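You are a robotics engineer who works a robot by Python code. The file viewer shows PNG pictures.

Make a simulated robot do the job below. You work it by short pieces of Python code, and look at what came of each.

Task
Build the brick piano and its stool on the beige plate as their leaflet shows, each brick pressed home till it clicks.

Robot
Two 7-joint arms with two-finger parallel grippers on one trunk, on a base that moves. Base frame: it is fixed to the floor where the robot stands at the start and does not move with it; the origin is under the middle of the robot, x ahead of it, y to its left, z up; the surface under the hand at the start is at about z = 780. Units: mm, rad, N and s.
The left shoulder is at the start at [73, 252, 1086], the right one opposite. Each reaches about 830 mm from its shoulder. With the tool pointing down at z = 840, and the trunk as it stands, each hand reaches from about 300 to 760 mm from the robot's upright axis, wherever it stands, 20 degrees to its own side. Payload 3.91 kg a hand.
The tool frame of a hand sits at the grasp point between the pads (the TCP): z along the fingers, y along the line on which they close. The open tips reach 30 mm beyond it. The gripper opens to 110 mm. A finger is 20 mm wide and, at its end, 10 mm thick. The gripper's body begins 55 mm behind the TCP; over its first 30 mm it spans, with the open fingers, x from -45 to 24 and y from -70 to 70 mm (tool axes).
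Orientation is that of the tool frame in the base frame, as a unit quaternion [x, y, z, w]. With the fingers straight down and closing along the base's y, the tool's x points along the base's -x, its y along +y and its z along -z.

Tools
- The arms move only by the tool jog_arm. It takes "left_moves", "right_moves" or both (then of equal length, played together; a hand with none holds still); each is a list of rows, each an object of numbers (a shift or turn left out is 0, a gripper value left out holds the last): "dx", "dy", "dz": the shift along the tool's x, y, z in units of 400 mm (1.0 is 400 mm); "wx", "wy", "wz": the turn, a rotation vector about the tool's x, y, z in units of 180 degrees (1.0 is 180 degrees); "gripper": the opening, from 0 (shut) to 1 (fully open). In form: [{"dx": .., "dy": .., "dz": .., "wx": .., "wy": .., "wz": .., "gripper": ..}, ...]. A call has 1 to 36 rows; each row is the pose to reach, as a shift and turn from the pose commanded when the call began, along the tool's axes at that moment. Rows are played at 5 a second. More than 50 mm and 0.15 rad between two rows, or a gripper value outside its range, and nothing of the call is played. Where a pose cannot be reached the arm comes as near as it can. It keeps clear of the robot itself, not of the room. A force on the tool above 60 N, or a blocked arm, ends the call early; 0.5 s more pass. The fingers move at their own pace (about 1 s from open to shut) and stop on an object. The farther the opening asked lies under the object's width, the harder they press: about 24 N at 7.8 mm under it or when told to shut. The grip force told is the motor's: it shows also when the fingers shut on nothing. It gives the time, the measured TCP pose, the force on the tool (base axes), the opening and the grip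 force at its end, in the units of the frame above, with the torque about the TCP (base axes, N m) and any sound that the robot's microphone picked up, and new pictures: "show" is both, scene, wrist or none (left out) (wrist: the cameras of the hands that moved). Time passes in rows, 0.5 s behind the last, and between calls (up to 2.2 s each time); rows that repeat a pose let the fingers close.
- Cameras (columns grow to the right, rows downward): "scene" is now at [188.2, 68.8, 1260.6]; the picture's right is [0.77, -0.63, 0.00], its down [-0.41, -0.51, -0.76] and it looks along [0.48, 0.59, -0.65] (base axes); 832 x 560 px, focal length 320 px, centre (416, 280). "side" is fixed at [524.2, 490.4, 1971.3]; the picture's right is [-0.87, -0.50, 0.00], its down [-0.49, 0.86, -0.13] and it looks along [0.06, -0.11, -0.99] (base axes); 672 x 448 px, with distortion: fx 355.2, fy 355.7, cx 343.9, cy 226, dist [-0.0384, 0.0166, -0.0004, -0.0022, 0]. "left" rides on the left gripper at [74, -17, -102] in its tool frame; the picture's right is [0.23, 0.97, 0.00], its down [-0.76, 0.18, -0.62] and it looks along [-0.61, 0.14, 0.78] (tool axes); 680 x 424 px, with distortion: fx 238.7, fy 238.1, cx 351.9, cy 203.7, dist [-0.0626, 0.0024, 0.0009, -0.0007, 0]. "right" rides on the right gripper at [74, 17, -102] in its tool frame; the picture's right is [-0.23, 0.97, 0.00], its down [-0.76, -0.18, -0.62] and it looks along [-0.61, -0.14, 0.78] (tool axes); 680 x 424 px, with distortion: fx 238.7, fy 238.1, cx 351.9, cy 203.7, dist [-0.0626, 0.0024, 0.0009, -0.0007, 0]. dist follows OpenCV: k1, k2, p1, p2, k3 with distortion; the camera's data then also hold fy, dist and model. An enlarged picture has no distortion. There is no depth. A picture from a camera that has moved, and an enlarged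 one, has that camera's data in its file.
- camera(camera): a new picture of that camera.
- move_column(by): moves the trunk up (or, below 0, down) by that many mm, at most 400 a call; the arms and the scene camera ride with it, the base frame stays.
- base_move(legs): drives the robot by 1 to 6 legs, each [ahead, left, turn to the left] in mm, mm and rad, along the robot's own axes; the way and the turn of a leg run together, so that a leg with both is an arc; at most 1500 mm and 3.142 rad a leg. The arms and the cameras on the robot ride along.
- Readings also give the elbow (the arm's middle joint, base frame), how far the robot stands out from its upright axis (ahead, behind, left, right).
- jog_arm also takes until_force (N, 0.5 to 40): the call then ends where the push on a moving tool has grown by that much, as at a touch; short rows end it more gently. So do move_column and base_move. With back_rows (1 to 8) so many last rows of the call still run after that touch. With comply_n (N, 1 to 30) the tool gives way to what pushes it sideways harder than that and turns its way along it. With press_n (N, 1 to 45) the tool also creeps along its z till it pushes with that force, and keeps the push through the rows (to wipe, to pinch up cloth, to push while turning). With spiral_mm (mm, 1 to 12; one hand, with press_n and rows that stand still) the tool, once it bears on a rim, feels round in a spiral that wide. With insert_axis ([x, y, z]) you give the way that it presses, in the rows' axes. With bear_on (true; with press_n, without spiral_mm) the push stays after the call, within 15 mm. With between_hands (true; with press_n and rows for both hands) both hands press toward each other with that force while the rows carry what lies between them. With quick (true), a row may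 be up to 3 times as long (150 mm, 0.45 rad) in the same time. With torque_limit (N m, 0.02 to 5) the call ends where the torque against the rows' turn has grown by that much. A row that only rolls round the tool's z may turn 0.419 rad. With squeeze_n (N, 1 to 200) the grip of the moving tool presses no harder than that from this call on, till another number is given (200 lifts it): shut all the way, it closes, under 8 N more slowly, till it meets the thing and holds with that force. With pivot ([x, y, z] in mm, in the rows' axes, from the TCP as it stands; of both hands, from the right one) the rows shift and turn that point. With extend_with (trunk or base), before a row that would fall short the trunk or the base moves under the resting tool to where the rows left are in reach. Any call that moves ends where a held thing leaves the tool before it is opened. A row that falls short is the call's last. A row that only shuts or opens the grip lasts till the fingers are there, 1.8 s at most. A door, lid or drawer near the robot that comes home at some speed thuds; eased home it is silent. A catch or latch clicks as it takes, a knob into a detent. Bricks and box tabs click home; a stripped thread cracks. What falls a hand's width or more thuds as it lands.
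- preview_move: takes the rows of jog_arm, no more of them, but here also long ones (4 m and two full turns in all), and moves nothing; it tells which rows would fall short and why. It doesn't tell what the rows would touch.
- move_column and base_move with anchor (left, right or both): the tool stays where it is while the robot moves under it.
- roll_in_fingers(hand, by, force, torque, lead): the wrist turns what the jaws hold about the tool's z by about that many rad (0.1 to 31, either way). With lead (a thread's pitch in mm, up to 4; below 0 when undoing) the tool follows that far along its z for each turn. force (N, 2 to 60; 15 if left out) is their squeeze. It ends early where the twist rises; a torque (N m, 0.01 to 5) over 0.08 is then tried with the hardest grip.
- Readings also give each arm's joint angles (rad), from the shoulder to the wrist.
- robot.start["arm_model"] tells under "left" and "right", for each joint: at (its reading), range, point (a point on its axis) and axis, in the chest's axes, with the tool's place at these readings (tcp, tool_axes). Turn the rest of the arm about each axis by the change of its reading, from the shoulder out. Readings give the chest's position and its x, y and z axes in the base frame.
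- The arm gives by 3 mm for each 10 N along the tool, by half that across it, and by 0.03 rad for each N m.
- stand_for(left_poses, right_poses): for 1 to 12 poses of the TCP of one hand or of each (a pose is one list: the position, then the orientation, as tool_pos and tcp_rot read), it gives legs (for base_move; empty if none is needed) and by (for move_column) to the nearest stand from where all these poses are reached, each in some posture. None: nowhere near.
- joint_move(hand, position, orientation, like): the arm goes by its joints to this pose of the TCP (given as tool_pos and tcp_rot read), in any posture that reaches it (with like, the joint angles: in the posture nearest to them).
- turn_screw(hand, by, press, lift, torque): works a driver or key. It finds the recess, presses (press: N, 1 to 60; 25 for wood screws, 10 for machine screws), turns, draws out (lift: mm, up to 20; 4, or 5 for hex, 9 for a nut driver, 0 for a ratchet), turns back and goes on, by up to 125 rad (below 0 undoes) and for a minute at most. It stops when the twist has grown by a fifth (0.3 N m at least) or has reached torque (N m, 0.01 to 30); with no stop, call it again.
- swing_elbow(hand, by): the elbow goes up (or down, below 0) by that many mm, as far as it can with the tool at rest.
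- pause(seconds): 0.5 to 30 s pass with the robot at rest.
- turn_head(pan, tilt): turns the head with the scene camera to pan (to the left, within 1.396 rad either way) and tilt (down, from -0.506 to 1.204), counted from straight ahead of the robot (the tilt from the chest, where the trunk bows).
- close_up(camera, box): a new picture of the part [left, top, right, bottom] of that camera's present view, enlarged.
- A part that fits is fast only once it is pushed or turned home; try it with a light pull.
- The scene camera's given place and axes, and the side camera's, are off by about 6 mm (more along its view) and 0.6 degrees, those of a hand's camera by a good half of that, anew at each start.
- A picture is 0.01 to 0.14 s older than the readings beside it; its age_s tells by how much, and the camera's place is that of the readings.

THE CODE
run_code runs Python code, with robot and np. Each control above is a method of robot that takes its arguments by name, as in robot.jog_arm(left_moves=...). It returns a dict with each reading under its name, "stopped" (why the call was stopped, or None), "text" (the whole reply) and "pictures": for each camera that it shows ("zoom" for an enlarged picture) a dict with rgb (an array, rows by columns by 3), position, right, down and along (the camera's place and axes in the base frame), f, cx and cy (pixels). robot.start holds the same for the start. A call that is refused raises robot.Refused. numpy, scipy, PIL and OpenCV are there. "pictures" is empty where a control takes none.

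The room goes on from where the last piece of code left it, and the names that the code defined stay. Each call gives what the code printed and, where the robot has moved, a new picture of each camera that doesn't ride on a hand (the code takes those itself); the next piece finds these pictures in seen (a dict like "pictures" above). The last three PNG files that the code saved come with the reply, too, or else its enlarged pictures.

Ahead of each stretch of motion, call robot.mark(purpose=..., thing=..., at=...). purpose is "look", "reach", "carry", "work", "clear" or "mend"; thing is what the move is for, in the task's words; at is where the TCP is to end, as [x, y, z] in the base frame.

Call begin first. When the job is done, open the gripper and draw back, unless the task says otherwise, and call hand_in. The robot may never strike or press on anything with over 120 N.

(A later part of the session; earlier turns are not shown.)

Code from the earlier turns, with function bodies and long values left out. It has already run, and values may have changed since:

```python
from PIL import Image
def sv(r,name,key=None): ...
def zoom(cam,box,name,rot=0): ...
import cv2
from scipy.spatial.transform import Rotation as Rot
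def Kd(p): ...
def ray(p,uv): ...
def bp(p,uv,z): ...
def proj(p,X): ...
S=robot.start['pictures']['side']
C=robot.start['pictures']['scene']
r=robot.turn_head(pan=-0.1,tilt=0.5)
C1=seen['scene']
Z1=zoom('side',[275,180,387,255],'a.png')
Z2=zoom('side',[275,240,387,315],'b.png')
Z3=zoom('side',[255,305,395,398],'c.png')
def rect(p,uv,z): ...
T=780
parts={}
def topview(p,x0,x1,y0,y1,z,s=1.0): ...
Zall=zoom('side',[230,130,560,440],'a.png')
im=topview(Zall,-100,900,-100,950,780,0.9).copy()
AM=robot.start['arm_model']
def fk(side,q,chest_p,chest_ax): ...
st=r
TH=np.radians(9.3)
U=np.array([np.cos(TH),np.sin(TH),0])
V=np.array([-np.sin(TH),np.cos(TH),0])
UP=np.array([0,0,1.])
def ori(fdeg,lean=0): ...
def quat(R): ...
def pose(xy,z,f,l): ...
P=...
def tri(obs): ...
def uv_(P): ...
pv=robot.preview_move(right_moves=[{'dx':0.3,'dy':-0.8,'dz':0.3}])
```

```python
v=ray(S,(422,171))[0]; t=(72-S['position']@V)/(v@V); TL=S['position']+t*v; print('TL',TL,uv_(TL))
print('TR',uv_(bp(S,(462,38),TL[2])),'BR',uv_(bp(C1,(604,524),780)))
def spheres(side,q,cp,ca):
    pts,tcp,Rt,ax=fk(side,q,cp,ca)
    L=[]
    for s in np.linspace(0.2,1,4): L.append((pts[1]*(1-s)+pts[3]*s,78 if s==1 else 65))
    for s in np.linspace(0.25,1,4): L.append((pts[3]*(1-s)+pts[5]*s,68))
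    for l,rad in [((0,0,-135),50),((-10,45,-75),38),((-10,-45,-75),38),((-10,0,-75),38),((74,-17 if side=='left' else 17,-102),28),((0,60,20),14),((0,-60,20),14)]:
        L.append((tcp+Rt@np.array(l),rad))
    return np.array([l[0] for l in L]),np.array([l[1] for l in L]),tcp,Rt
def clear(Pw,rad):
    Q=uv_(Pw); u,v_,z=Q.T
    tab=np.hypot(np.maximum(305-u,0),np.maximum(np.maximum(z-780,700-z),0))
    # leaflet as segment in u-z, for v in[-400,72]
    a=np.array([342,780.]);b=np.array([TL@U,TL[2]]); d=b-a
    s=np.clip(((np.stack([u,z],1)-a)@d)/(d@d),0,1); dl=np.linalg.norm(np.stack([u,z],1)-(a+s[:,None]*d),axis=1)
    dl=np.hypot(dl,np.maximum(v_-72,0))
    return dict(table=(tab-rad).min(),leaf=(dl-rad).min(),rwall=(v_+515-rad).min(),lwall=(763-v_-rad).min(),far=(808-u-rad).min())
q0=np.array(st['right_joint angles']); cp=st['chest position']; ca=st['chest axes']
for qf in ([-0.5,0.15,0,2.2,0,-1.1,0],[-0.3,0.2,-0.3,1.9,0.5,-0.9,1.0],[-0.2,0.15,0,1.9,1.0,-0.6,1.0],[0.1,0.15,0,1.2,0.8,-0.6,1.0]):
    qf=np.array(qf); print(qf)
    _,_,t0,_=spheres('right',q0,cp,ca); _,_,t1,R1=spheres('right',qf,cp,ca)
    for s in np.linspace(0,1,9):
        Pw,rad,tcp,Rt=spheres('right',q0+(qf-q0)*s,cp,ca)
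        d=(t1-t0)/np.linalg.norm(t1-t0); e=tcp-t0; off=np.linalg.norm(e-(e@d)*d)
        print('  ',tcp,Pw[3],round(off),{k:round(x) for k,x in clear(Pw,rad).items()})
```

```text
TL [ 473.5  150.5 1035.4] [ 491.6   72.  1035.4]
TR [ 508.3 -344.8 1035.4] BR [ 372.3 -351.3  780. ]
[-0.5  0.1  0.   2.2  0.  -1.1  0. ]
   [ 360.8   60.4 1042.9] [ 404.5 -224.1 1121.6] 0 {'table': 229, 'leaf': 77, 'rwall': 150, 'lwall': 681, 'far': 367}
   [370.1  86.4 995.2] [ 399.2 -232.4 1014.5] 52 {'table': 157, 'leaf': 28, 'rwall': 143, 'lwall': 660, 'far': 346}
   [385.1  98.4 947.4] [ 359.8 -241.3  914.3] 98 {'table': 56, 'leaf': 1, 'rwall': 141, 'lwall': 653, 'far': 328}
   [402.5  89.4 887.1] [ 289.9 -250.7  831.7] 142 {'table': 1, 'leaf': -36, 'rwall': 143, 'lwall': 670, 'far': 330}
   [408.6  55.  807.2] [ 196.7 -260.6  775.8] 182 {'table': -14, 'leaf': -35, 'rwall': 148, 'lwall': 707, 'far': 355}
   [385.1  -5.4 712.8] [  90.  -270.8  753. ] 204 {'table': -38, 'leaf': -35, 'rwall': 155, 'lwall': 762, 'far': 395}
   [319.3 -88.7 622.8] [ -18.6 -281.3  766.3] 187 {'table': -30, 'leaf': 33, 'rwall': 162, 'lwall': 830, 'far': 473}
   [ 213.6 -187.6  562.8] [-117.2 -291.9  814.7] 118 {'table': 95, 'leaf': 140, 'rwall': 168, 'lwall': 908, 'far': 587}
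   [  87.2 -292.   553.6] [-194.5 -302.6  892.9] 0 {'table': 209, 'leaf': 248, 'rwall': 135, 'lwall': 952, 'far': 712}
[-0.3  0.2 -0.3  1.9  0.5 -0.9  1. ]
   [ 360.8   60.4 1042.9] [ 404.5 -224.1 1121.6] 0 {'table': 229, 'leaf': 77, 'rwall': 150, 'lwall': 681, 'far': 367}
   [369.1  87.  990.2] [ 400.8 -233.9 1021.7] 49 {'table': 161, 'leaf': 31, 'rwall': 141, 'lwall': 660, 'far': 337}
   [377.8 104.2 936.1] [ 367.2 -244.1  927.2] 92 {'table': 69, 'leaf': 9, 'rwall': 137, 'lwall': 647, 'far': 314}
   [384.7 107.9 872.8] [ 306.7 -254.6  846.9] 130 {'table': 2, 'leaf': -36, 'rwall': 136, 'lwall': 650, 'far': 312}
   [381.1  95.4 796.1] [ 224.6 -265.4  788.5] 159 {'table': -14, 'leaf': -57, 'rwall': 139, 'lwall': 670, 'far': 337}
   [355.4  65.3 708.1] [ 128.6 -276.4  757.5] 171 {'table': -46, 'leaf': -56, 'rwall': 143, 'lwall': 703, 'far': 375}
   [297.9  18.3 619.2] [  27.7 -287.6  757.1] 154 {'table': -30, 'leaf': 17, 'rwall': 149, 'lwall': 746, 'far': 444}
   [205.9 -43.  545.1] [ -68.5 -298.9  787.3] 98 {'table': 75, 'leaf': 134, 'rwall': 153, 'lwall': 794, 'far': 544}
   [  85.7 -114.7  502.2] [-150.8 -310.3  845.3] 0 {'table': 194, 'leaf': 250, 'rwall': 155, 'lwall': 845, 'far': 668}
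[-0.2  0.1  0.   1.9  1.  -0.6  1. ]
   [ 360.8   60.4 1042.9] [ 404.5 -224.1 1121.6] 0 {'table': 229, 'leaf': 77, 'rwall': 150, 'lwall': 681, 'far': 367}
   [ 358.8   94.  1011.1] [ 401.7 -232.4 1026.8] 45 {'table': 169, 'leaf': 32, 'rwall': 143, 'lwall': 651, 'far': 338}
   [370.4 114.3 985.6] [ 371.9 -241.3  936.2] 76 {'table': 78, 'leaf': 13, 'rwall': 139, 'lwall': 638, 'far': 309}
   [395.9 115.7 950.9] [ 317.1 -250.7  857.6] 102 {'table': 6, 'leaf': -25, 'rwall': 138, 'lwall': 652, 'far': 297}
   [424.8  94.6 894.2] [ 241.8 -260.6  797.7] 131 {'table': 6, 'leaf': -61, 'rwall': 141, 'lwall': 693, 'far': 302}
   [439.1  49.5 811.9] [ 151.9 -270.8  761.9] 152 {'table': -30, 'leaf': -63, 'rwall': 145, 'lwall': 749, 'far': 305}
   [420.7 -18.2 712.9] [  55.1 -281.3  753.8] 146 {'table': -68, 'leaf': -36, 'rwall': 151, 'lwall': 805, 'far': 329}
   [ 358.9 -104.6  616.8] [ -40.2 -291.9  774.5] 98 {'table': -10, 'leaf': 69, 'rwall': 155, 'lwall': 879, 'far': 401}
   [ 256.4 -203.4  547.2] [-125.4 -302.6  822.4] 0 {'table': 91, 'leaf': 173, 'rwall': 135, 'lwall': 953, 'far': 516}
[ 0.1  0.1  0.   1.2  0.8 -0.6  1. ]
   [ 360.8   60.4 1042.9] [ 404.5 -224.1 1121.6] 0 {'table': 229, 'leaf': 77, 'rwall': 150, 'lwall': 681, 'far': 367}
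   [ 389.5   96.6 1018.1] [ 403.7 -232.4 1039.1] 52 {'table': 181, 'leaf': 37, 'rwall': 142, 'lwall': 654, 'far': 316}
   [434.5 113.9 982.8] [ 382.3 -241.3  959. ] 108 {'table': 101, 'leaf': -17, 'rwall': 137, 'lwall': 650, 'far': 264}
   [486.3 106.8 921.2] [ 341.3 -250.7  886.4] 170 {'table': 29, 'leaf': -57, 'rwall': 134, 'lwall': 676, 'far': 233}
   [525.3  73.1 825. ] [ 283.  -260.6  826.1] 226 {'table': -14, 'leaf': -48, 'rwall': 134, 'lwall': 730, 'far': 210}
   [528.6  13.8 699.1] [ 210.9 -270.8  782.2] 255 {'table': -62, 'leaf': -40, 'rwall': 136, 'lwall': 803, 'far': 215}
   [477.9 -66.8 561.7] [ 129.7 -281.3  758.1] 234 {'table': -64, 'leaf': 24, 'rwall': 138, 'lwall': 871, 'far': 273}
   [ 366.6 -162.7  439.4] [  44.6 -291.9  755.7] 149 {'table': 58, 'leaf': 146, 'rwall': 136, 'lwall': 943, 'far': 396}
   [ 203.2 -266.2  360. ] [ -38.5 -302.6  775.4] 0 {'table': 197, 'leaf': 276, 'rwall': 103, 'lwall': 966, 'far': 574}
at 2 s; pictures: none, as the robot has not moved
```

```python
from scipy.optimize import least_squares
def ik(side,p,R,qs,cp,ca,elbow=None,we=0.02,wq=0.5):
    lo,hi=np.array(AM[side]['range']).T
    qs=np.clip(qs,lo+0.011,hi-0.011)
    def res(q):
        pts,t,Rt,_=fk(side,q,cp,ca)
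        o=[t-p,Rot.from_matrix(R.T@Rt).as_rotvec()*300,(q-qs)*wq]
        if elbow is not None: o.append((pts[3]-elbow)*we)
        return np.concatenate(o)
    s=least_squares(res,qs,bounds=(lo+0.01,hi-0.01)); r_=res(s.x)
    return s.x,np.linalg.norm(r_[:6])
np.set_printoptions(precision=2,suppress=True,linewidth=170)
for tgt,el in [((450,-110,1170),(370,-330,1220)),((420,-90,1180),(350,-340,1240)),((430,-60,1170),(380,-300,1220))]:
    qf,e=ik('right',np.array(tgt,float),ori(0,15),q0,cp,ca,np.array(el,float),0.03)
    print(tgt,qf,e)
    for s in np.linspace(0,1,5):
        Pw,rad,tcp,Rt=spheres('right',q0+(qf-q0)*s,cp,ca)
        print('  ',tcp,Pw[3],{k:round(x) for k,x in clear(Pw,rad).items()},{k:round(x) for k,x in clear(Pw+[170,90,0],rad).items()})
names=['brickA','place back','leg1','leg2','p34a','p34b','place p34','wtile','b12','white','blue','brickB']
for off,hd in [((150,75),0),((170,60),0.16),((150,100),0.16)]:
    Rz=Rot.from_rotvec([0,0,hd]).as_matrix(); cp2=Rz@np.array(cp)+[off[0],off[1],0]; ca2=(Rz@np.array(ca).T).T
    print(off,hd)
    ql=np.array(st['left_joint angles'])
    for n,p in zip(names,P):
        q,e=ik('left',np.array(p[:3]),Rot.from_quat(p[3:]).as_matrix(),ql,cp2,ca2)
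        Pw,rad,tcp,Rt=spheres('left',q,cp2,ca2)
        print('  ',n,q,round(e,1),uv_(Pw[3]).round(),{k:round(x) for k,x in clear(Pw,rad).items() if k in('lwall','far','leaf')})
```

```text
(450, -110, 1170) [ 2.46  0.47 -1.15  1.8   1.77 -2.    1.39] 0.049579833575976805
   [ 360.85   60.41 1042.9 ] [ 404.53 -224.07 1121.58] {'table': 229, 'leaf': 77, 'rwall': 150, 'lwall': 681, 'far': 367} {'table': 229, 'leaf': 19, 'rwall': 212, 'lwall': 620, 'far': 185}
   [ 394.9    22.13 1070.81] [ 402.25 -263.22 1145.26] {'table': 257, 'leaf': 69, 'rwall': 112, 'lwall': 723, 'far': 360} {'table': 254, 'leaf': 38, 'rwall': 174, 'lwall': 662, 'far': 177}
   [ 421.42  -19.45 1102.22] [ 393.78 -302.22 1167.82] {'table': 288, 'leaf': 67, 'rwall': 75, 'lwall': 768, 'far': 350} {'table': 259, 'leaf': 57, 'rwall': 136, 'lwall': 706, 'far': 168}
   [ 439.87  -63.7  1135.76] [ 379.42 -340.55 1188.21] {'table': 315, 'leaf': 83, 'rwall': 40, 'lwall': 814, 'far': 344} {'table': 263, 'leaf': 75, 'rwall': 101, 'lwall': 752, 'far': 161}
   [ 450.01 -109.96 1170.01] [ 359.67 -377.67 1205.45] {'table': 327, 'leaf': 112, 'rwall': 6, 'lwall': 860, 'far': 346} {'table': 267, 'leaf': 93, 'rwall': 68, 'lwall': 799, 'far': 164}
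(420, -90, 1180) [ 2.54  0.43 -1.19  1.83  1.86 -1.96  1.49] 0.030134190252726182
   [ 360.85   60.41 1042.9 ] [ 404.53 -224.07 1121.58] {'table': 229, 'leaf': 77, 'rwall': 150, 'lwall': 681, 'far': 367} {'table': 229, 'leaf': 19, 'rwall': 212, 'lwall': 620, 'far': 185}
   [ 387.09   24.86 1073.51] [ 401.09 -260.46 1151.74] {'table': 259, 'leaf': 76, 'rwall': 115, 'lwall': 719, 'far': 367} {'table': 255, 'leaf': 42, 'rwall': 176, 'lwall': 658, 'far': 184}
   [ 405.88  -12.37 1107.57] [ 391.06 -296.76 1180.57] {'table': 293, 'leaf': 82, 'rwall': 81, 'lwall': 758, 'far': 364} {'table': 261, 'leaf': 66, 'rwall': 142, 'lwall': 696, 'far': 182}
   [ 416.87  -50.8  1143.58] [ 374.82 -332.53 1206.79] {'table': 324, 'leaf': 102, 'rwall': 48, 'lwall': 797, 'far': 364} {'table': 267, 'leaf': 90, 'rwall': 110, 'lwall': 735, 'far': 182}
   [ 420.    -89.98 1180.01] [ 353.01 -367.36 1229.23] {'table': 337, 'leaf': 133, 'rwall': 17, 'lwall': 836, 'far': 372} {'table': 272, 'leaf': 114, 'rwall': 79, 'lwall': 774, 'far': 190}
(430, -60, 1170) [ 2.47  0.33 -1.14  1.78  1.78 -2.    1.51] 0.03434250120481956
   [ 360.85   60.41 1042.9 ] [ 404.53 -224.07 1121.58] {'table': 229, 'leaf': 77, 'rwall': 150, 'lwall': 681, 'far': 367} {'table': 229, 'leaf': 19, 'rwall': 212, 'lwall': 620, 'far': 185}
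   [ 386.35   32.82 1071.18] [ 402.23 -251.99 1146.23] {'table': 257, 'leaf': 75, 'rwall': 123, 'lwall': 711, 'far': 366} {'table': 254, 'leaf': 38, 'rwall': 185, 'lwall': 650, 'far': 184}
   [ 406.59    3.4  1102.36] [ 395.81 -279.92 1170.21] {'table': 288, 'leaf': 77, 'rwall': 97, 'lwall': 743, 'far': 361} {'table': 259, 'leaf': 57, 'rwall': 158, 'lwall': 681, 'far': 179}
   [ 421.21  -27.62 1135.6 ] [ 385.42 -307.66 1192.91] {'table': 315, 'leaf': 91, 'rwall': 71, 'lwall': 775, 'far': 356} {'table': 264, 'leaf': 77, 'rwall': 132, 'lwall': 714, 'far': 174}
   [ 430.    -59.97 1170.  ] [ 371.29 -335.02 1213.71] {'table': 327, 'leaf': 117, 'rwall': 46, 'lwall': 808, 'far': 358} {'table': 269, 'leaf': 96, 'rwall': 108, 'lwall': 746, 'far': 175}
(150, 75) 0
   brickA [ 0.7   1.23 -0.3   2.29  1.06 -1.67  1.37] 0.0 [371. 584. 972.] {'leaf': 227, 'lwall': 101, 'far': 150}
   place back [-0.48  2.46  0.51  1.82  1.7  -0.75  1.08] 0.0 [ 543.  443. 1205.] {'leaf': 224, 'lwall': 242, 'far': 35}
   leg1 [ 0.64  1.91 -0.68  1.86  1.78 -0.95  0.61] 0.0 [ 339.  600. 1180.] {'leaf': 284, 'lwall': 85, 'far': 149}
   leg2 [ 0.26  2.29 -1.53  1.95  1.08  0.46  1.12] 0.0 [ 372.  543. 1275.] {'leaf': 277, 'lwall': -9, 'far': 358}
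   p34a [ 0.48  1.64 -0.35  2.5   1.28 -1.28  2.78] 2.1 [ 355.  609. 1096.] {'leaf': 206, 'lwall': 76, 'far': 220}
   p34b [ 0.71  1.99 -0.79  2.31  1.5  -0.86  2.3 ] 0.0 [ 325.  595. 1203.] {'leaf': 286, 'lwall': 90, 'far': 206}
   place p34 [-0.38  2.56  0.35  1.75  2.15 -0.78  2.3 ] 0.0 [ 540.  420. 1237.] {'leaf': 237, 'lwall': 265, 'far': -1}
   wtile [ 1.04  1.1  -0.44  1.71  1.11 -1.47  0.26] 0.0 [421. 557. 958.] {'leaf': 255, 'lwall': 128, 'far': 18}
   b12 [ 0.46  1.53 -0.13  1.49  1.55 -1.36  1.06] 0.0 [ 355.  609. 1067.] {'leaf': 277, 'lwall': 76, 'far': 71}
   white [ 0.88  1.29 -0.29  1.31  1.02 -1.36  0.97] 0.0 [ 385.  589. 1002.] {'leaf': 267, 'lwall': 33, 'far': 12}
   blue [-0.82  2.56  1.02  1.71  1.71 -1.13 -0.21] 0.0 [ 584.  400. 1134.] {'leaf': 167, 'lwall': 285, 'far': 12}
   brickB [ 0.88  2.18 -1.35  1.95  1.76 -0.36  0.63] 0.0 [ 271.  579. 1246.] {'leaf': 292, 'lwall': 17, 'far': 270}
(170, 60) 0.16
   brickA [-0.37  2.16  0.45  2.22  1.33 -0.93  1.62] 0.0 [ 424.  551. 1186.] {'leaf': 227, 'lwall': 134, 'far': 150}
   place back [-0.62  2.56  0.72  1.73  1.69 -0.84  1.01] 0.0 [ 525.  450. 1181.] {'leaf': 224, 'lwall': 235, 'far': 35}
   leg1 [ 0.63  1.42 -0.21  1.78  1.4  -1.5   0.61] 0.0 [ 287.  611. 1033.] {'leaf': 289, 'lwall': 74, 'far': 149}
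   leg2 [ 1.16  2.21 -1.53  1.93  1.96 -0.54 -0.1 ] 0.0 [ 151.  568. 1228.] {'leaf': 311, 'lwall': -9, 'far': 398}
   p34a [-0.28  1.96  0.36  2.44  1.36 -1.06  2.81] 0.0 [ 370.  587. 1158.] {'leaf': 204, 'lwall': 98, 'far': 222}
   p34b [ 0.53  1.74 -0.39  2.24  1.45 -1.15  2.25] 0.0 [ 280.  613. 1129.] {'leaf': 296, 'lwall': 72, 'far': 206}
   place p34 [-0.58  2.56  0.7   1.66  1.97 -0.98  2.34] 0.0 [ 521.  450. 1193.] {'leaf': 248, 'lwall': 235, 'far': -1}
   wtile [-0.53  2.29  0.5   1.62  1.85 -0.66  0.29] 0.0 [ 467.  523. 1174.] {'leaf': 265, 'lwall': 162, 'far': 18}
   b12 [ 1.08  1.16 -0.39  1.4   1.19 -1.69  0.97] 0.0 [350. 583. 977.] {'leaf': 274, 'lwall': 79, 'far': 71}
   white [ 1.26  1.05 -0.49  1.19  0.84 -1.46  0.85] 0.0 [389. 564. 970.] {'leaf': 267, 'lwall': 33, 'far': 12}
   blue [-1.14  2.56  1.48  1.72  1.45 -1.39 -0.27] 26.1 [ 544.  441. 1052.] {'leaf': 163, 'lwall': 244, 'far': 25}
   brickB [-0.13  0.92  0.91  1.9   1.02 -1.59  0.41] 0.0 [153. 562. 931.] {'leaf': 290, 'lwall': 17, 'far': 270}
(150, 100) 0.16
   brickA [-0.45  2.31  0.54  2.19  1.36 -0.91  1.74] 0.0 [ 450.  560. 1195.] {'leaf': 227, 'lwall': 125, 'far': 150}
   place back [-0.82  2.56  1.02  1.66  1.56 -1.04  1.06] 0.0 [ 527.  488. 1133.] {'leaf': 224, 'lwall': 197, 'far': 35}
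   leg1 [ 0.8   1.3  -0.3   1.85  1.31 -1.62  0.71] 0.0 [293. 643. 998.] {'leaf': 324, 'lwall': 42, 'far': 149}
   leg2 [-0.34  0.67  1.17  2.08  1.13 -1.71  0.01] 0.0 [ 59. 554. 921.] {'leaf': 330, 'lwall': -9, 'far': 398}
   p34a [-0.43  2.15  0.51  2.43  1.38 -0.99  2.98] 0.0 [ 414.  595. 1175.] {'leaf': 204, 'lwall': 90, 'far': 222}
   p34b [-0.07  1.82  0.19  2.27  1.44 -1.11  2.41] 0.0 [ 312.  647. 1140.] {'leaf': 306, 'lwall': 38, 'far': 206}
   place p34 [-0.77  2.56  0.99  1.59  1.81 -1.15  2.45] 0.0 [ 524.  488. 1148.] {'leaf': 250, 'lwall': 197, 'far': -1}
   wtile [-0.57  2.39  0.53  1.61  1.84 -0.65  0.4 ] 0.0 [ 477.  541. 1178.] {'leaf': 300, 'lwall': 144, 'far': 18}
   b12 [ 1.11  1.1  -0.42  1.48  1.16 -1.72  1.08] 0.0 [350. 616. 966.] {'leaf': 312, 'lwall': 69, 'far': 71}
   white [ 1.27  1.01 -0.51  1.28  0.8  -1.52  0.95] 0.0 [385. 599. 962.] {'leaf': 306, 'lwall': 33, 'far': 12}
   blue [-1.14  2.56  1.49  1.74  1.45 -1.34 -0.25] 63.0 [ 530.  484. 1052.] {'leaf': 167, 'lwall': 201, 'far': 42}
   brickB [-0.12  0.93  0.84  2.02  1.   -1.62  0.55] 0.0 [144. 605. 929.] {'leaf': 329, 'lwall': 17, 'far': 270}
at 2 s; pictures: none, as the robot has not moved
```

```python
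qf,e=ik('right',np.array([430,-70,1175.]),ori(0,15),q0,cp,ca,np.array([375,-310,1225.]),0.03)
robot.mark(purpose='look',thing='piano leaflet (lift the idle right arm out of the view and clear of it)',at=[430,-70,1175])
st=robot.joint_move(hand='right',position=[430,-70,1175],orientation=quat(ori(0,15)),like=qf.tolist()); print(st['text'])
C2=sv(robot.camera(camera='scene'),'a.png')
```

```text
time_s: 3.1
left_tool_pos: [344.2, 407.9, 1039.0]
left_tcp_rot: [-0.001, 1.0, -0.001, 0.0]
left_contact_force: [-0.3, 0.6, 0.2]
left_torque: [-0.01, -0.01, -0.06]
left_width: 110.2
left_grasp_force: 0.0
left_joint angles: [0.724, 1.838, 0.155, 2.201, 1.99, -1.684, 0.651]
left_elbow: [85.0, 571.8, 1181.3]
right_tool_pos: [430.3, -70.5, 1174.0]
right_tcp_rot: [-0.002, 0.992, -0.001, 0.129]
right_contact_force: [-0.2, -0.4, 0.6]
right_torque: [-0.02, 0.0, -0.05]
right_width: 110.2
right_grasp_force: 0.2
right_joint angles: [2.56, 0.386, -1.236, 1.78, 1.845, -1.927, 1.47]
right_elbow: [356.9, -351.3, 1235.8]
trunk travel left (down, up): [-350.0, 164.0]
robot x, y, heading: [-3.1, 1.3, 0.008]
stands out: [458.0, 306.0, 649.0, 418.0]
chest position: [56.4, -0.9, 1096.1]
chest axes: [[0.8592, 0.0001, -0.5116], [-0.0001, 1.0, 0.0], [0.5116, 0.0, 0.8592]]
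head pan, tilt: [-0.099, 0.499]
at 3 s; pictures: scene, side, a.png
```

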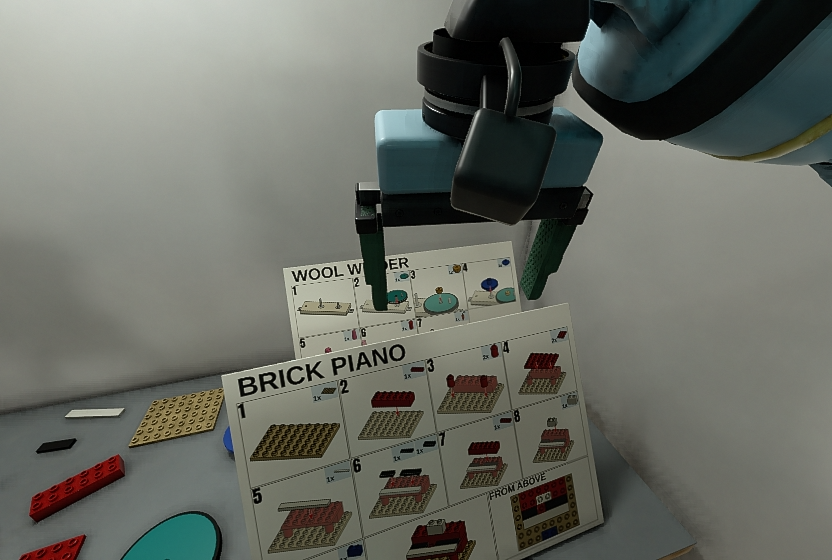

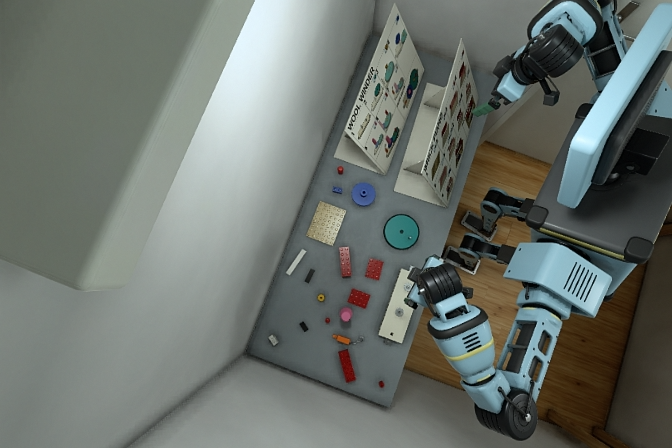

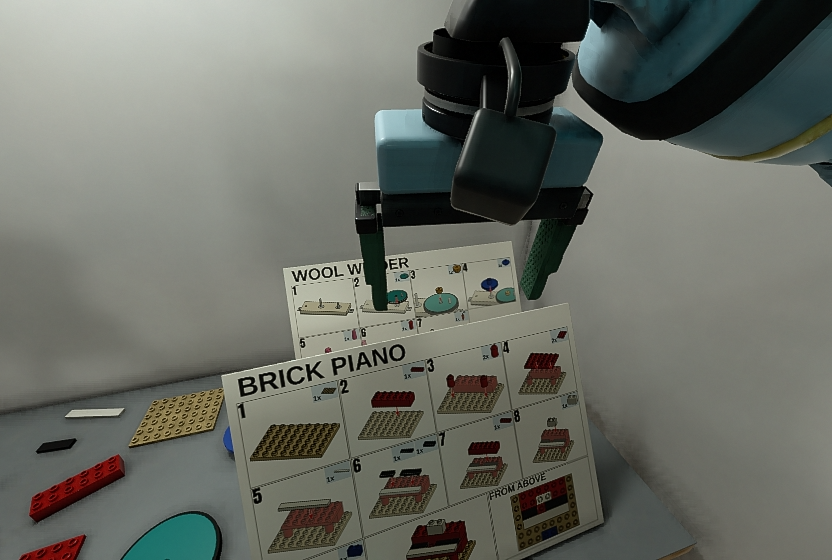

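```python
def zoomg(cam,box,name,gam=0.7,rot=0):
    r=robot.close_up(camera=cam,box=box); p=r['pictures']['zoom']
    a=(255*(p['rgb']/255.)**gam).astype(np.uint8); im=Image.fromarray(a)
    if rot: im=im.rotate(rot,expand=True)
    im.save(name); return p
zoomg('scene',[335,345,505,455],'a.png')
zoomg('scene',[440,325,585,425],'b.png')
zoomg('scene',[250,430,450,560],'c.png');
```

```text
at 3 s; pictures: a.png, b.png, c.png
```

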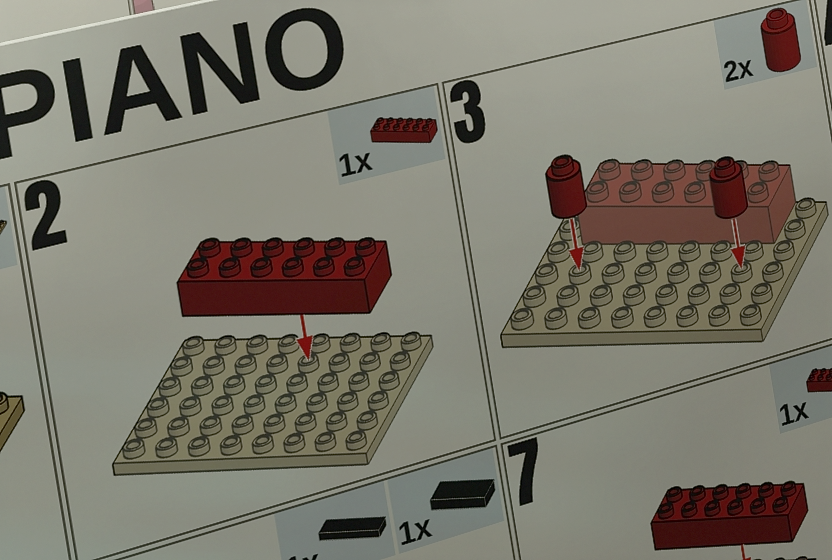

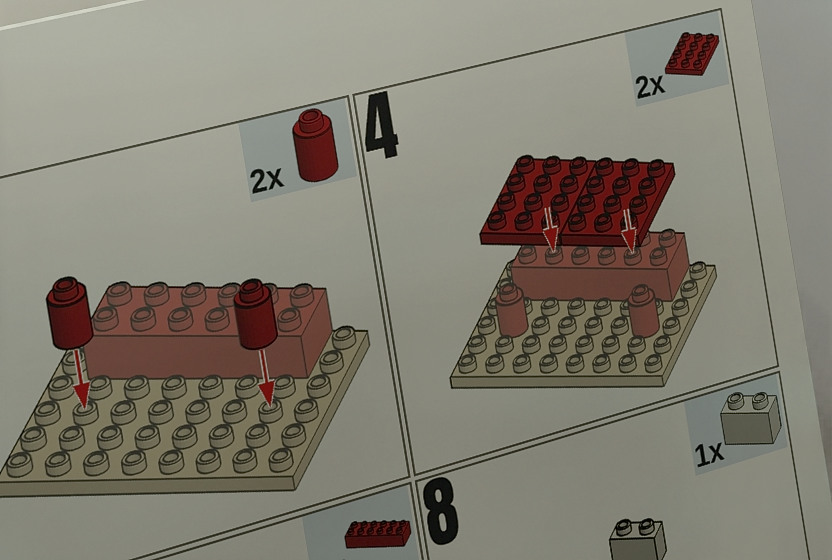

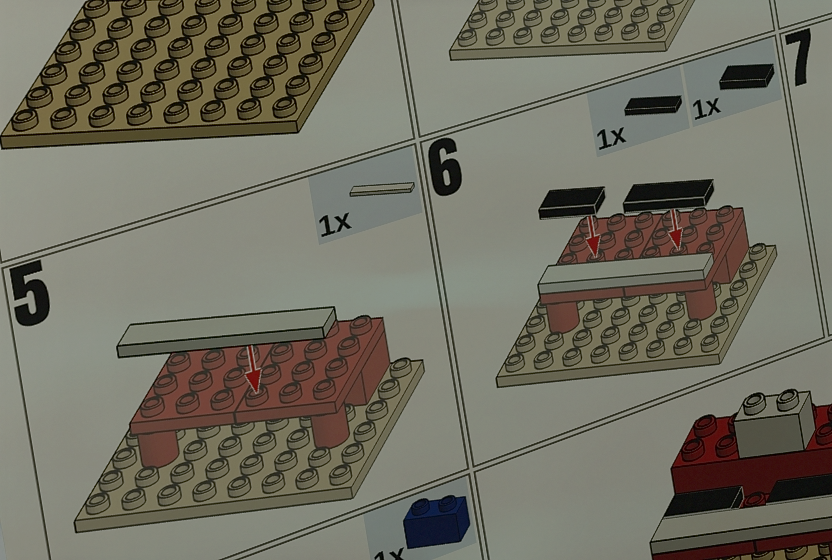

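```python
zoomg('scene',[340,160,620,330],'a.png')
zoomg('left',[140,110,300,250],'b.png')
zoomg('left',[390,120,590,260],'c.png');
```

```text
at 3 s; pictures: a.png, b.png, c.png
```

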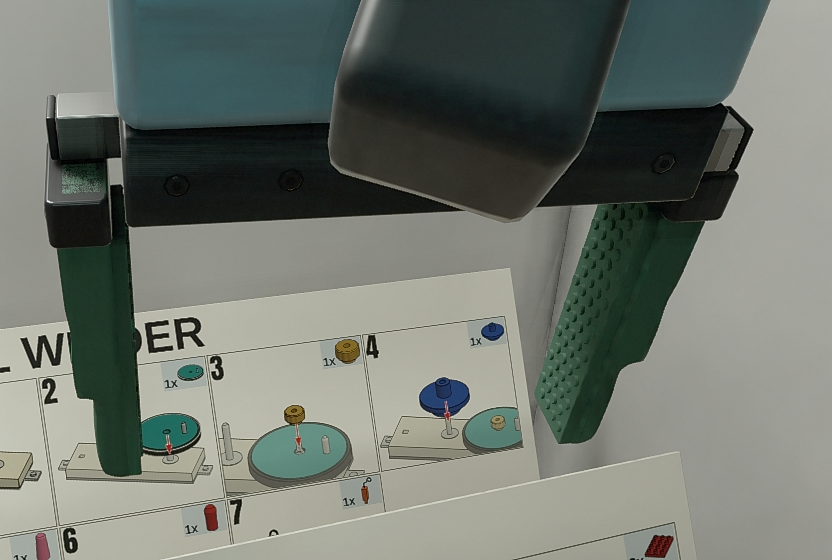

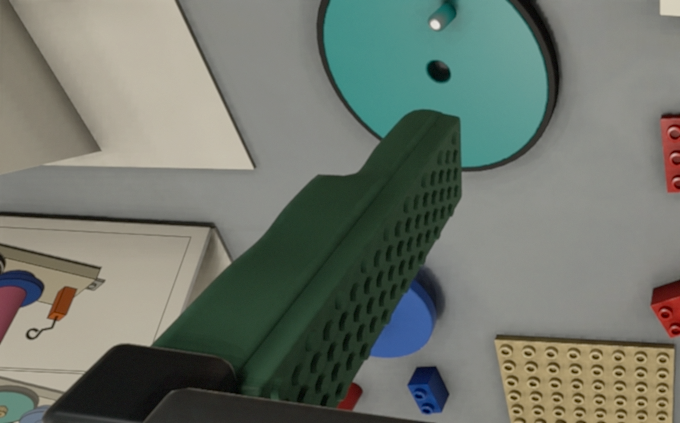

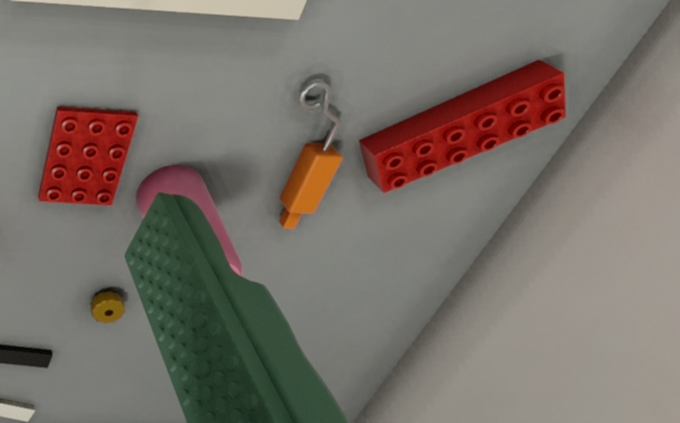

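```python
robot.mark(purpose='reach',thing='red 2x6 brick (step up to the table)',at=[494,483,1039])
st=robot.base_move(legs=[[152,72,0]]); print(st['text'])
robot.mark(purpose='look',thing='beige plate and bricks',at=st['left_tool_pos'])
st=robot.turn_head(pan=0.85,tilt=0.9); print(st['text'])
C3=st['pictures']['scene']
L1=sv(robot.camera(camera='left'),'a.png')
```

```text
time_s: 4.9
left_tool_pos: [495.4, 482.8, 1038.2]
left_tcp_rot: [-0.002, 1.0, -0.001, 0.0]
left_contact_force: [0.4, -0.3, 0.3]
left_torque: [-0.01, 0.04, 0.0]
left_width: 110.2
left_grasp_force: 0.0
left_joint angles: [0.724, 1.838, 0.155, 2.201, 1.99, -1.684, 0.651]
left_elbow: [237.9, 644.5, 1184.6]
right_tool_pos: [583.2, 3.1, 1175.1]
right_tcp_rot: [-0.002, 0.992, 0.001, 0.13]
right_contact_force: [-0.5, 0.3, -0.4]
right_torque: [-0.02, 0.03, 0.0]
right_width: 110.2
right_grasp_force: 0.1
right_joint angles: [2.559, 0.387, -1.232, 1.78, 1.843, -1.923, 1.471]
right_elbow: [507.7, -280.6, 1229.6]
trunk travel left (down, up): [-350.0, 165.0]
robot x, y, heading: [150.7, 70.4, 0.003]
stands out: [459.0, 306.0, 649.0, 419.0]
chest position: [208.0, 73.3, 1094.4]
chest axes: [[0.859, 0.0012, -0.512], [-0.0017, 1.0, -0.0005], [0.512, 0.0013, 0.859]]
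head pan, tilt: [-0.099, 0.499]
time_s: 7.0
left_tool_pos: [495.3, 482.4, 1038.7]
left_tcp_rot: [-0.002, 1.0, -0.001, 0.0]
left_contact_force: [-0.4, 0.8, 0.3]
left_torque: [0.01, -0.02, 0.0]
left_width: 110.2
left_grasp_force: 0.1
left_joint angles: [0.724, 1.838, 0.155, 2.201, 1.99, -1.684, 0.651]
left_elbow: [237.5, 642.1, 1182.3]
right_tool_pos: [583.1, 2.7, 1175.3]
right_tcp_rot: [-0.003, 0.991, 0.002, 0.131]
right_contact_force: [0.2, 0.8, 0.4]
right_torque: [0.02, 0.0, 0.01]
right_width: 110.2
right_grasp_force: 0.2
right_joint angles: [2.559, 0.387, -1.232, 1.78, 1.843, -1.923, 1.471]
right_elbow: [510.0, -280.0, 1234.2]
trunk travel left (down, up): [-350.0, 165.0]
robot x, y, heading: [151.2, 70.5, 0.003]
stands out: [459.0, 306.0, 649.0, 419.0]
chest position: [207.9, 72.9, 1094.4]
chest axes: [[0.8592, 0.0015, -0.5116], [-0.0017, 1.0, 0.0], [0.5116, 0.0009, 0.8592]]
head pan, tilt: [0.85, 0.902]
at 7 s; pictures: scene, side, a.png
```

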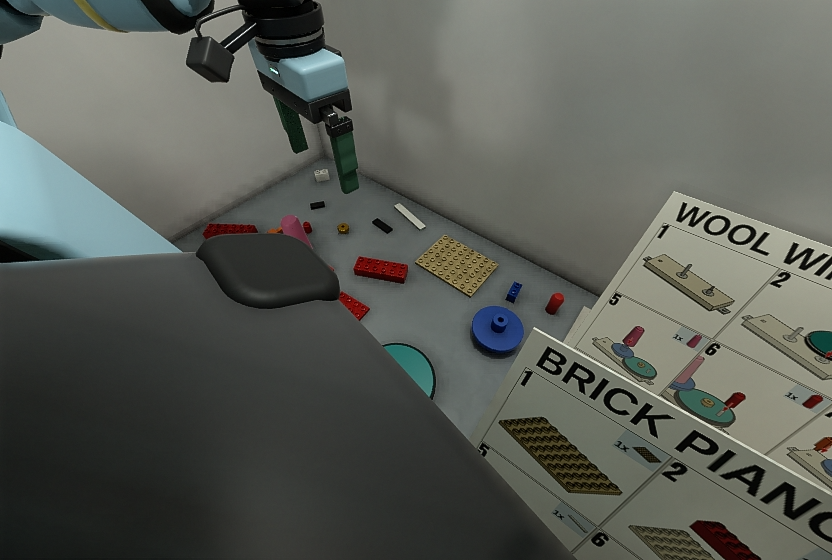

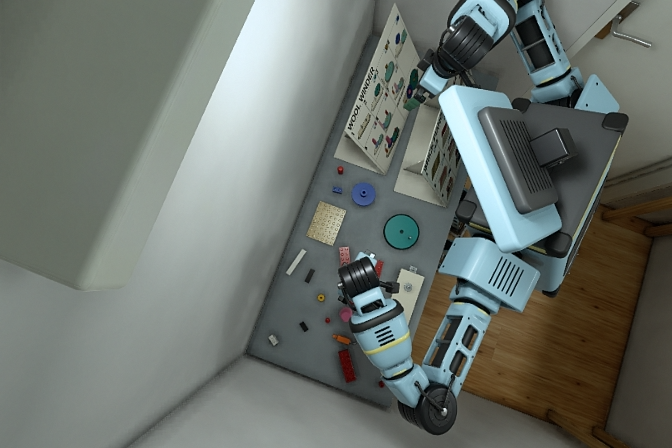

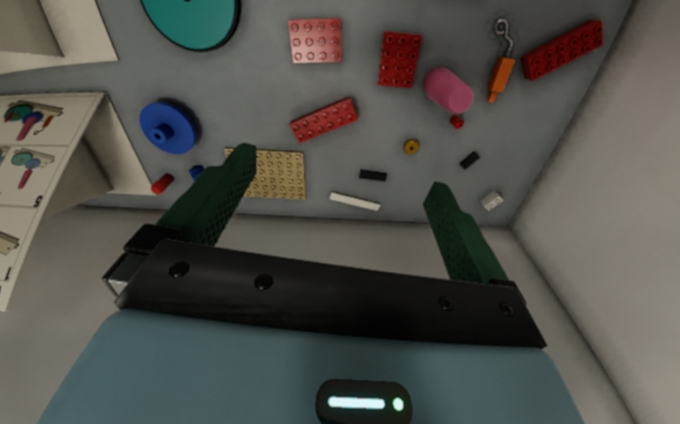

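```python
def zat(cam,X,w=113,name=None,gam=0.8,rot=0,base=None):
    base=base or list(robot.camera(camera=cam)['pictures'].values())[0]
    H,W=base['rgb'].shape[:2]; u,v=proj(base,X); h=w*H/W
    u=np.clip(u,w/2,W-w/2); v=np.clip(v,h/2,H-h/2)
    r=robot.close_up(camera=cam,box=[int(u-w/2),int(v-h/2),int(u+w/2),int(v+h/2)]); p=r['pictures']['zoom']
    if name:
        im=Image.fromarray((255*(p['rgb']/255.)**gam).astype(np.uint8))
        if rot: im=im.rotate(rot,expand=True)
        im.save(name)
    return p
Lp=zat('left',[655,380,786],name='a.png',rot=180)
La=zat('left',[536,460,799],name='b.png',rot=180)
Cp=zat('scene',[655,380,786],w=138,name='c.png')
np.set_printoptions(precision=4,suppress=True,linewidth=170)
print({a:b for a,b in Lp.items() if a!='rgb'}); print({a:b for a,b in L1.items() if a!='rgb'})
r=robot.camera(camera='left'); print(r.keys(), r['text'])
```

```text
{'position': array([ 421.6,  463.4, 1140.3]), 'right': array([-0.2306,  0.9731, -0.0013]), 'down': array([0.76  , 0.181 , 0.6243]), 'along': array([ 0.6077,  0.1429, -0.7811]), 'f': 1392.6, 'cx': 807.8, 'cy': 420.3, 'age_s': 0.037}
{'position': array([ 421.6,  463.4, 1140.3]), 'right': array([-0.2306,  0.9731, -0.0013]), 'down': array([0.76  , 0.181 , 0.6243]), 'along': array([ 0.6077,  0.1429, -0.7811]), 'f': 238.7, 'cx': 351.9, 'cy': 203.7, 'fy': 238.1, 'dist': array([-0.0626,  0.0024,  0.0009, -0.0007,  0.    ]), 'model': 'radial', 'age_s': 0.037}
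dict_keys(['stopped', 'text', 'taken', 'pictures']) taken
at 7 s; pictures: a.png, b.png, c.png
```

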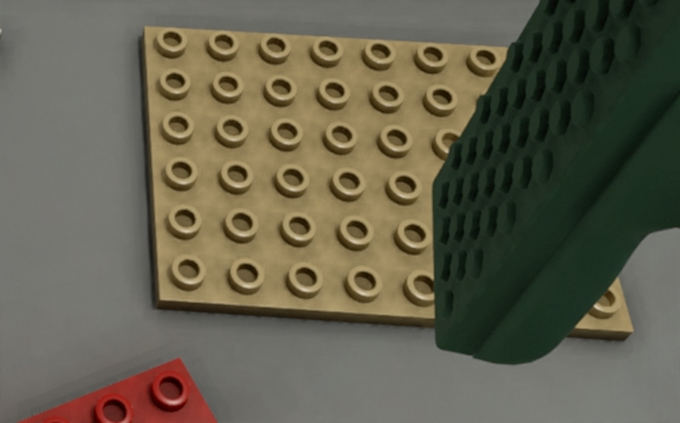

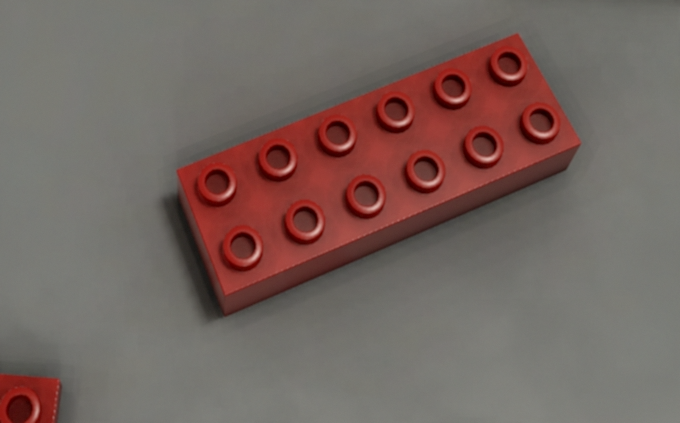

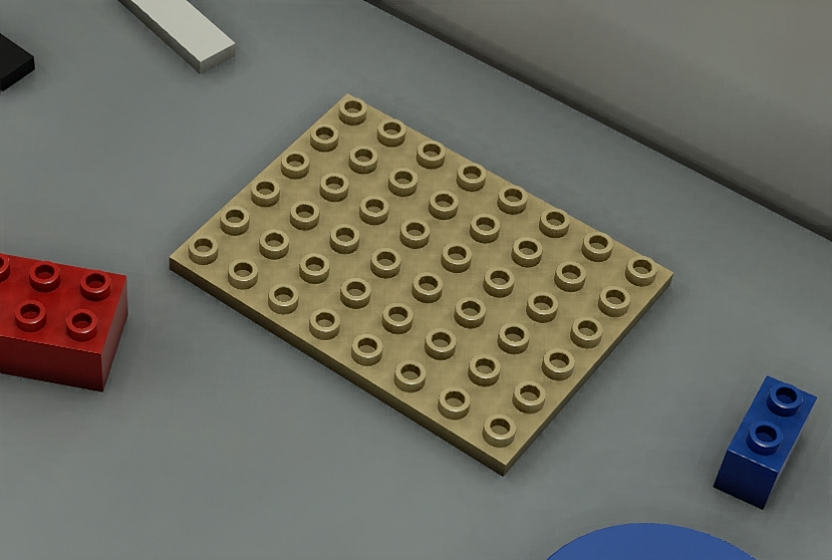

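```python
from scipy.ndimage import map_coordinates, gaussian_filter
G=dict(p=16.0,ro=4.7,ri=3.1,hs=4.5,gap=0.1,hp=6.4,hb=19.2,rl=7.9)
def mkT(x,y,z,yaw):
    T_=np.eye(4); T_[:3,:3]=Rot.from_euler('z',yaw,degrees=True).as_matrix(); T_[:3,3]=[x,y,z]; return T_
def app(T_,P): return np.asarray(P,float)@T_[:3,:3].T+T_[:3,3]
def dT(v):
    T_=np.eye(4); T_[:3,:3]=Rot.from_rotvec(np.array(v[3:6])).as_matrix(); T_[:3,3]=v[:3]; return T_
# kind: (nx,ny,'hp'|'hb',studs,round); local x long axis, origin bottom centre
KIND=dict(plate=(8,6,'hp',1,0),b26=(6,2,'hb',1,0),p34=(4,3,'hp',1,0),t16=(6,1,'hp',0,0),t13=(3,1,'hp',0,0),t12=(2,1,'hp',0,0),b12=(2,1,'hb',1,0),leg=(1,1,'hb',1,1))
def dims(k,g=None):
    g=g or G; nx,ny,h,s,rd=KIND[k]; return nx*g['p']-2*g['gap'],ny*g['p']-2*g['gap'],g[h]
def studs(k,g=None):
    g=g or G; nx,ny,h,s,rd=KIND[k]
    if not s: return np.zeros((0,2))
    return np.array([[(i-(nx-1)/2)*g['p'],(j-(ny-1)/2)*g['p']] for i in range(nx) for j in range(ny)])
def samples(k,c,g=None,bottom=True):
    """points,tangents,label of edges visible from local camera position c"""
    g=g or G; nx,ny,h,s,rd=KIND[k]; L,W,H=dims(k,g); Pp=[];Tt=[];Lb=[]
    def seg(a,b,n,lb):
        a=np.array(a,float);b=np.array(b,float)
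        for t in (np.arange(n)+.5)/n*0.9+0.05: Pp.append(a+(b-a)*t);Tt.append((b-a)/np.linalg.norm(b-a));Lb.append(lb)
    def arc(x,y,z,r,a0,a1,n,lb):
        for a in a0+(a1-a0)*(np.arange(n)+.5)/n: Pp.append([x+r*np.cos(a),y+r*np.sin(a),z]);Tt.append([-np.sin(a),np.cos(a),0]);Lb.append(lb)
    if not rd:
        cs=[(-L/2,-W/2),(L/2,-W/2),(L/2,W/2),(-L/2,W/2)]; vis=[c[1]<-ny*8-.13*c[2],c[0]>nx*8+.13*c[2],c[1]>ny*8+.13*c[2],c[0]<-nx*8-.13*c[2]]
        for i in range(4):
            a,b=cs[i],cs[(i+1)%4]; n=int(max((nx if i%2==0 else ny)*6,10))
            seg((*a,H),(*b,H),n,0)
            if vis[i] and bottom: seg((*a,0),(*b,0),n,1)
            if vis[i] or vis[i-1]: seg((*a,0),(*a,H),8 if h=='hb' else 3,2)
    else:
        a=np.arctan2(c[1],c[0]); R_=g['rl']
        arc(0,0,H,R_,a-np.pi,a+np.pi,40,0)
        if bottom: arc(0,0,0,R_,a-1.4,a+1.4,20,1)
        for sg in(-1,1):
            b=a+sg*np.arccos(min(R_/max(np.hypot(c[0],c[1]),1e-6),1)); seg((R_*np.cos(b),R_*np.sin(b),0),(R_*np.cos(b),R_*np.sin(b),H),12,2)
    for x,y in studs(k,g):
        a=np.arctan2(c[1]-y,c[0]-x); m=2 if nx*ny<=2 else 1
        arc(x,y,H+g['hs'],g['ri'],a-np.pi,a+np.pi,12*m,3)
        arc(x,y,H+g['hs'],g['ro'],a-1.3,a+1.3,6*m,4)
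        arc(x,y,H,g['ro'],a-1.3,a+1.3,6*m,5)
    return np.array(Pp),np.array(Tt),np.array(Lb)
def occl(Pw,cw,solids,eps=0.35):
    """solids: list of (kind,T). True where the sight line from Pw to cw is blocked"""
    o=np.zeros(len(Pw),bool)
    for k,T_ in solids:
        Ti=np.linalg.inv(T_); p=app(Ti,Pw); c=app(Ti,cw); d=c-p; d/=np.linalg.norm(d,axis=1,keepdims=True); L,W,H=dims(k)
        cyl=[(x,y,G['ro']-0.15,H,H+G['hs']-0.15) for x,y in studs(k)]
        if KIND[k][4]: cyl.append((0,0,G['rl']-eps,eps,H-eps))
        else:
            lo=np.array([-L/2,-W/2,0])+eps; hi=np.array([L/2,W/2,H])-eps
            with np.errstate(all='ignore'): t0=(lo-p)/d; t1=(hi-p)/d
            tn=np.minimum(t0,t1).max(1); tf=np.maximum(t0,t1).min(1); o|=(tf>tn)&(tf>0)
        for x,y,r_,z0,z1 in cyl:
            q=p[:,:2]-[x,y]; a=(d[:,:2]**2).sum(1)+1e-9; b=(q*d[:,:2]).sum(1); cc=(q**2).sum(1)-r_**2; D=b*b-a*cc; ok=D>0; sq=np.sqrt(np.maximum(D,0))
            ta=(z0-p[:,2])/d[:,2]; tb=(z1-p[:,2])/d[:,2]
            tn=np.maximum((-b-sq)/a,np.minimum(ta,tb)); tf=np.minimum((-b+sq)/a,np.maximum(ta,tb)); o|=ok&(tf>tn)&(tf>0.05)
    return o
def camT(p):
    R_=np.stack([p['right'],p['down'],p['along']],1); u,_,vt=np.linalg.svd(R_); T_=np.eye(4); T_[:3,:3]=u@vt; T_[:3,3]=p['position']; return T_
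def pj(p,Tc,P):
    c=(np.asarray(P,float).reshape(-1,3)-Tc[:3,3])@Tc[:3,:3]
    if 'dist' in p:
        K,d=Kd(p); return cv2.projectPoints(c,np.zeros(3),np.zeros(3),K,d)[0].reshape(-1,2)-0.5
    return c[:,:2]/c[:,2:]*p['f']+[p['cx']-0.5,p['cy']-0.5]
def prep(p):
    if 'g' not in p:
        a=(p['rgb']/255.)**0.7*255; p['g']=np.stack([gaussian_filter(a[...,i],1.0) for i in range(3)],-1)
        r_,g_,b_=[gaussian_filter(p['rgb'][...,i].astype(float),1.5) for i in range(3)]
        m=((g_>1.3*r_+2)&(g_>1.1*b_)).astype(np.uint8); m=cv2.morphologyEx(m,cv2.MORPH_OPEN,np.ones((3,3))); m=cv2.morphologyEx(m,cv2.MORPH_CLOSE,np.ones((15,15)))
        p['mask']=cv2.dilate(m,np.ones((9,9)))>0
    return p
def edges(p,Tc,k,T_,rng,solids=(),g=None,bottom=True,minG=1.5,labs=None):
    prep(p); cl=app(np.linalg.inv(T_),Tc[:3,3]); Pl,Tl,Lb=samples(k,cl,g,bottom); Pw=app(T_,Pl)
    uv=pj(p,Tc,Pw); t=pj(p,Tc,app(T_,Pl+0.2*Tl))-uv; t/=np.linalg.norm(t,axis=1,keepdims=True)+1e-9; n=np.stack([-t[:,1],t[:,0]],1)
    H,W=p['rgb'].shape[:2]; ok=(uv[:,0]>rng+3)&(uv[:,0]<W-rng-4)&(uv[:,1]>rng+3)&(uv[:,1]<H-rng-4)&(((Pw-Tc[:3,3])@Tc[:3,2])>10)
    ok&=~occl(Pw,Tc[:3,3],[(k,T_)]+list(solids))
    if labs is not None: ok&=np.isin(Lb,labs)
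    idx=np.where(ok)[0]; idx=idx[~p['mask'][uv[idx,1].astype(int),uv[idx,0].astype(int)]]
    s=np.arange(-rng-1,rng+1.01,0.5); prof=0
    for o in(-1.5,0,1.5):
        xy=uv[idx,None]+n[idx,None]*s[None,:,None]+t[idx,None]*o
        prof=prof+np.stack([map_coordinates(p['g'][...,i],[xy[...,1],xy[...,0]],order=1,mode='nearest') for i in range(3)],-1)/3
    gr=np.linalg.norm(np.gradient(prof,0.5,axis=1),axis=2)
    sc=gr*np.exp(-0.5*(s/(rng*0.9))**2); pk=np.zeros_like(gr,bool); pk[:,1:-1]=(gr[:,1:-1]>=gr[:,2:])&(gr[:,1:-1]>gr[:,:-2]); sc=sc*pk
    j=sc.argmax(1).clip(1,len(s)-2); ar=np.arange(len(idx)); a,b,c=gr[ar,j-1],gr[ar,j],gr[ar,j+1]
    off=s[j]+0.5*np.clip(0.5*(a-c)/np.minimum(a-2*b+c,-1e-6),-1,1); good=(b>minG)&(sc.max(1)>0)
    idx=idx[good]
    return dict(idx=idx,cl=cl,Pl=Pl[idx],lb=Lb[idx],uv=uv[idx]+n[idx]*off[good,None],n=n[idx],w=np.sqrt(np.clip(b[good]/8,0.15,1)),bottom=bottom)
def eres(p,Tc,T_,E,Pl=None): return ((pj(p,Tc,app(T_,E['Pl'] if Pl is None else Pl))-E['uv'])*E['n']).sum(1)*E['w']
def fit(views,k,T0,free=(0,1,5),rngs=(10,6,4,3,2.5),solids=(),prior=None,**kw):
    """views: list of (pic,Tcam). free: local x,y,z,rx,ry,rz"""
    T_=T0.copy(); free=list(free); sc=np.array([1,1,1,.01,.01,.01])
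    def mk(x): v=np.zeros(6); v[free]=x; return T_@dT(v*sc)
    for rg in rngs:
        Es=[edges(p,Tc,k,T_,rg,solids,**kw) for p,Tc in views]
        def res(x):
            Tn=mk(x); o=[eres(p,Tc,Tn,E) for (p,Tc),E in zip(views,Es) if len(E['idx'])]
            return np.concatenate(o+[x*0.05])
        s=least_squares(res,np.zeros(len(free)),loss='cauchy',f_scale=max(rg/4,0.6)); T_=mk(s.x)
    r_=res(np.zeros(len(free))*0+0) ; r_=np.concatenate([eres(p,Tc,T_,E) for (p,Tc),E in zip(views,Es) if len(E['idx'])])
    return T_,dict(n=len(r_),med=round(float(np.median(abs(r_))),2),inl=round(float((abs(r_)<1).mean()),2))
def overlay(p,Tc,items,name,rot=0,gam=0.75,up=1.5,solids=()):
    a=(255*(p['rgb']/255.)**gam).astype(np.uint8); a=cv2.resize(a,None,fx=up,fy=up,interpolation=cv2.INTER_CUBIC)
    for k,T_ in items:
        Pl,_,Lb=samples(k,app(np.linalg.inv(T_),Tc[:3,3])); Pw=app(T_,Pl); ok=~occl(Pw,Tc[:3,3],list(items)+list(solids))&(((Pw-Tc[:3,3])@Tc[:3,2])>10)
        for u,v in (pj(p,Tc,Pw[ok])+.5)*up-.5 if ok.any() else []:
            if abs(u)<5000 and abs(v)<5000: cv2.circle(a,(int(round(u*8)),int(round(v*8))),8,(0,255,255),-1,cv2.LINE_AA,3)
    im=Image.fromarray(a); (im.rotate(rot,expand=True) if rot else im).save(name)
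def show(T_):
    e=Rot.from_matrix(T_[:3,:3]).as_euler('ZYX',degrees=True); return '(%.2f %.2f %.2f) yaw %.2f tilt %.2f %.2f'%(*T_[:3,3],*e)
def pnp(p,k,uv):
    L,W,H=dims(k); o=np.array([(-L/2,-W/2,H),(L/2,-W/2,H),(L/2,W/2,H),(-L/2,W/2,H)])
    K,d=Kd(p); ok,rv,tv=cv2.solvePnP(o,np.array(uv,float),K,d,flags=cv2.SOLVEPNP_IPPE); return camT(p)@dT(np.r_[tv.ravel(),rv.ravel()])
Tp=pnp(Cp,'plate',[(674,273),(349,94),(169,259),(505,467)]); print(show(Tp))
Tp,i=fit([(Cp,camT(Cp))],'plate',Tp,free=range(6),rngs=(4,3,3,2)); print(show(Tp),i)
# fit the shape numbers too
keys=['ro','ri','hs','gap','hp']
for it in range(4):
    E=edges(Cp,camT(Cp),'plate',Tp,2.0)
    def res(x):
        g=dict(G); g.update(zip(keys,x[6:])); Pl=samples('plate',E['cl'],g)[0][E['idx']]
        return eres(Cp,camT(Cp),Tp@dT(x[:6]*[1,1,1,.01,.01,.01]),E,Pl)
    s=least_squares(res,np.r_[np.zeros(6),[G[k] for k in keys]],loss='cauchy',f_scale=.6); Tp=Tp@dT(s.x[:6]*[1,1,1,.01,.01,.01]); G.update(zip(keys,s.x[6:])); print(show(Tp),s.x[6:],np.median(abs(s.fun)))
overlay(Cp,camT(Cp),[('plate',Tp)],'a.png')
```

```text
(661.93 384.70 777.53) yaw 99.11 tilt 0.22 -1.13
(661.84 384.79 777.98) yaw 99.39 tilt -0.20 -0.60 {'n': 1402, 'med': 0.39, 'inl': 0.94}
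(660.79 383.97 779.88) yaw 99.34 tilt -0.07 -0.55 [4.6104 2.8906 4.1715 0.2467 6.0513] 0.09669911528867792
(660.81 383.98 779.87) yaw 99.34 tilt -0.07 -0.55 [4.6127 2.8977 4.1586 0.2373 6.0423] 0.09378969727074238
(660.81 383.98 779.87) yaw 99.34 tilt -0.07 -0.55 [4.6131 2.8976 4.1582 0.2371 6.0419] 0.09465804690023535
(660.81 383.98 779.87) yaw 99.34 tilt -0.07 -0.55 [4.6131 2.8976 4.1582 0.2371 6.0419] 0.09464000717281673
at 7 s; pictures: a.png
```

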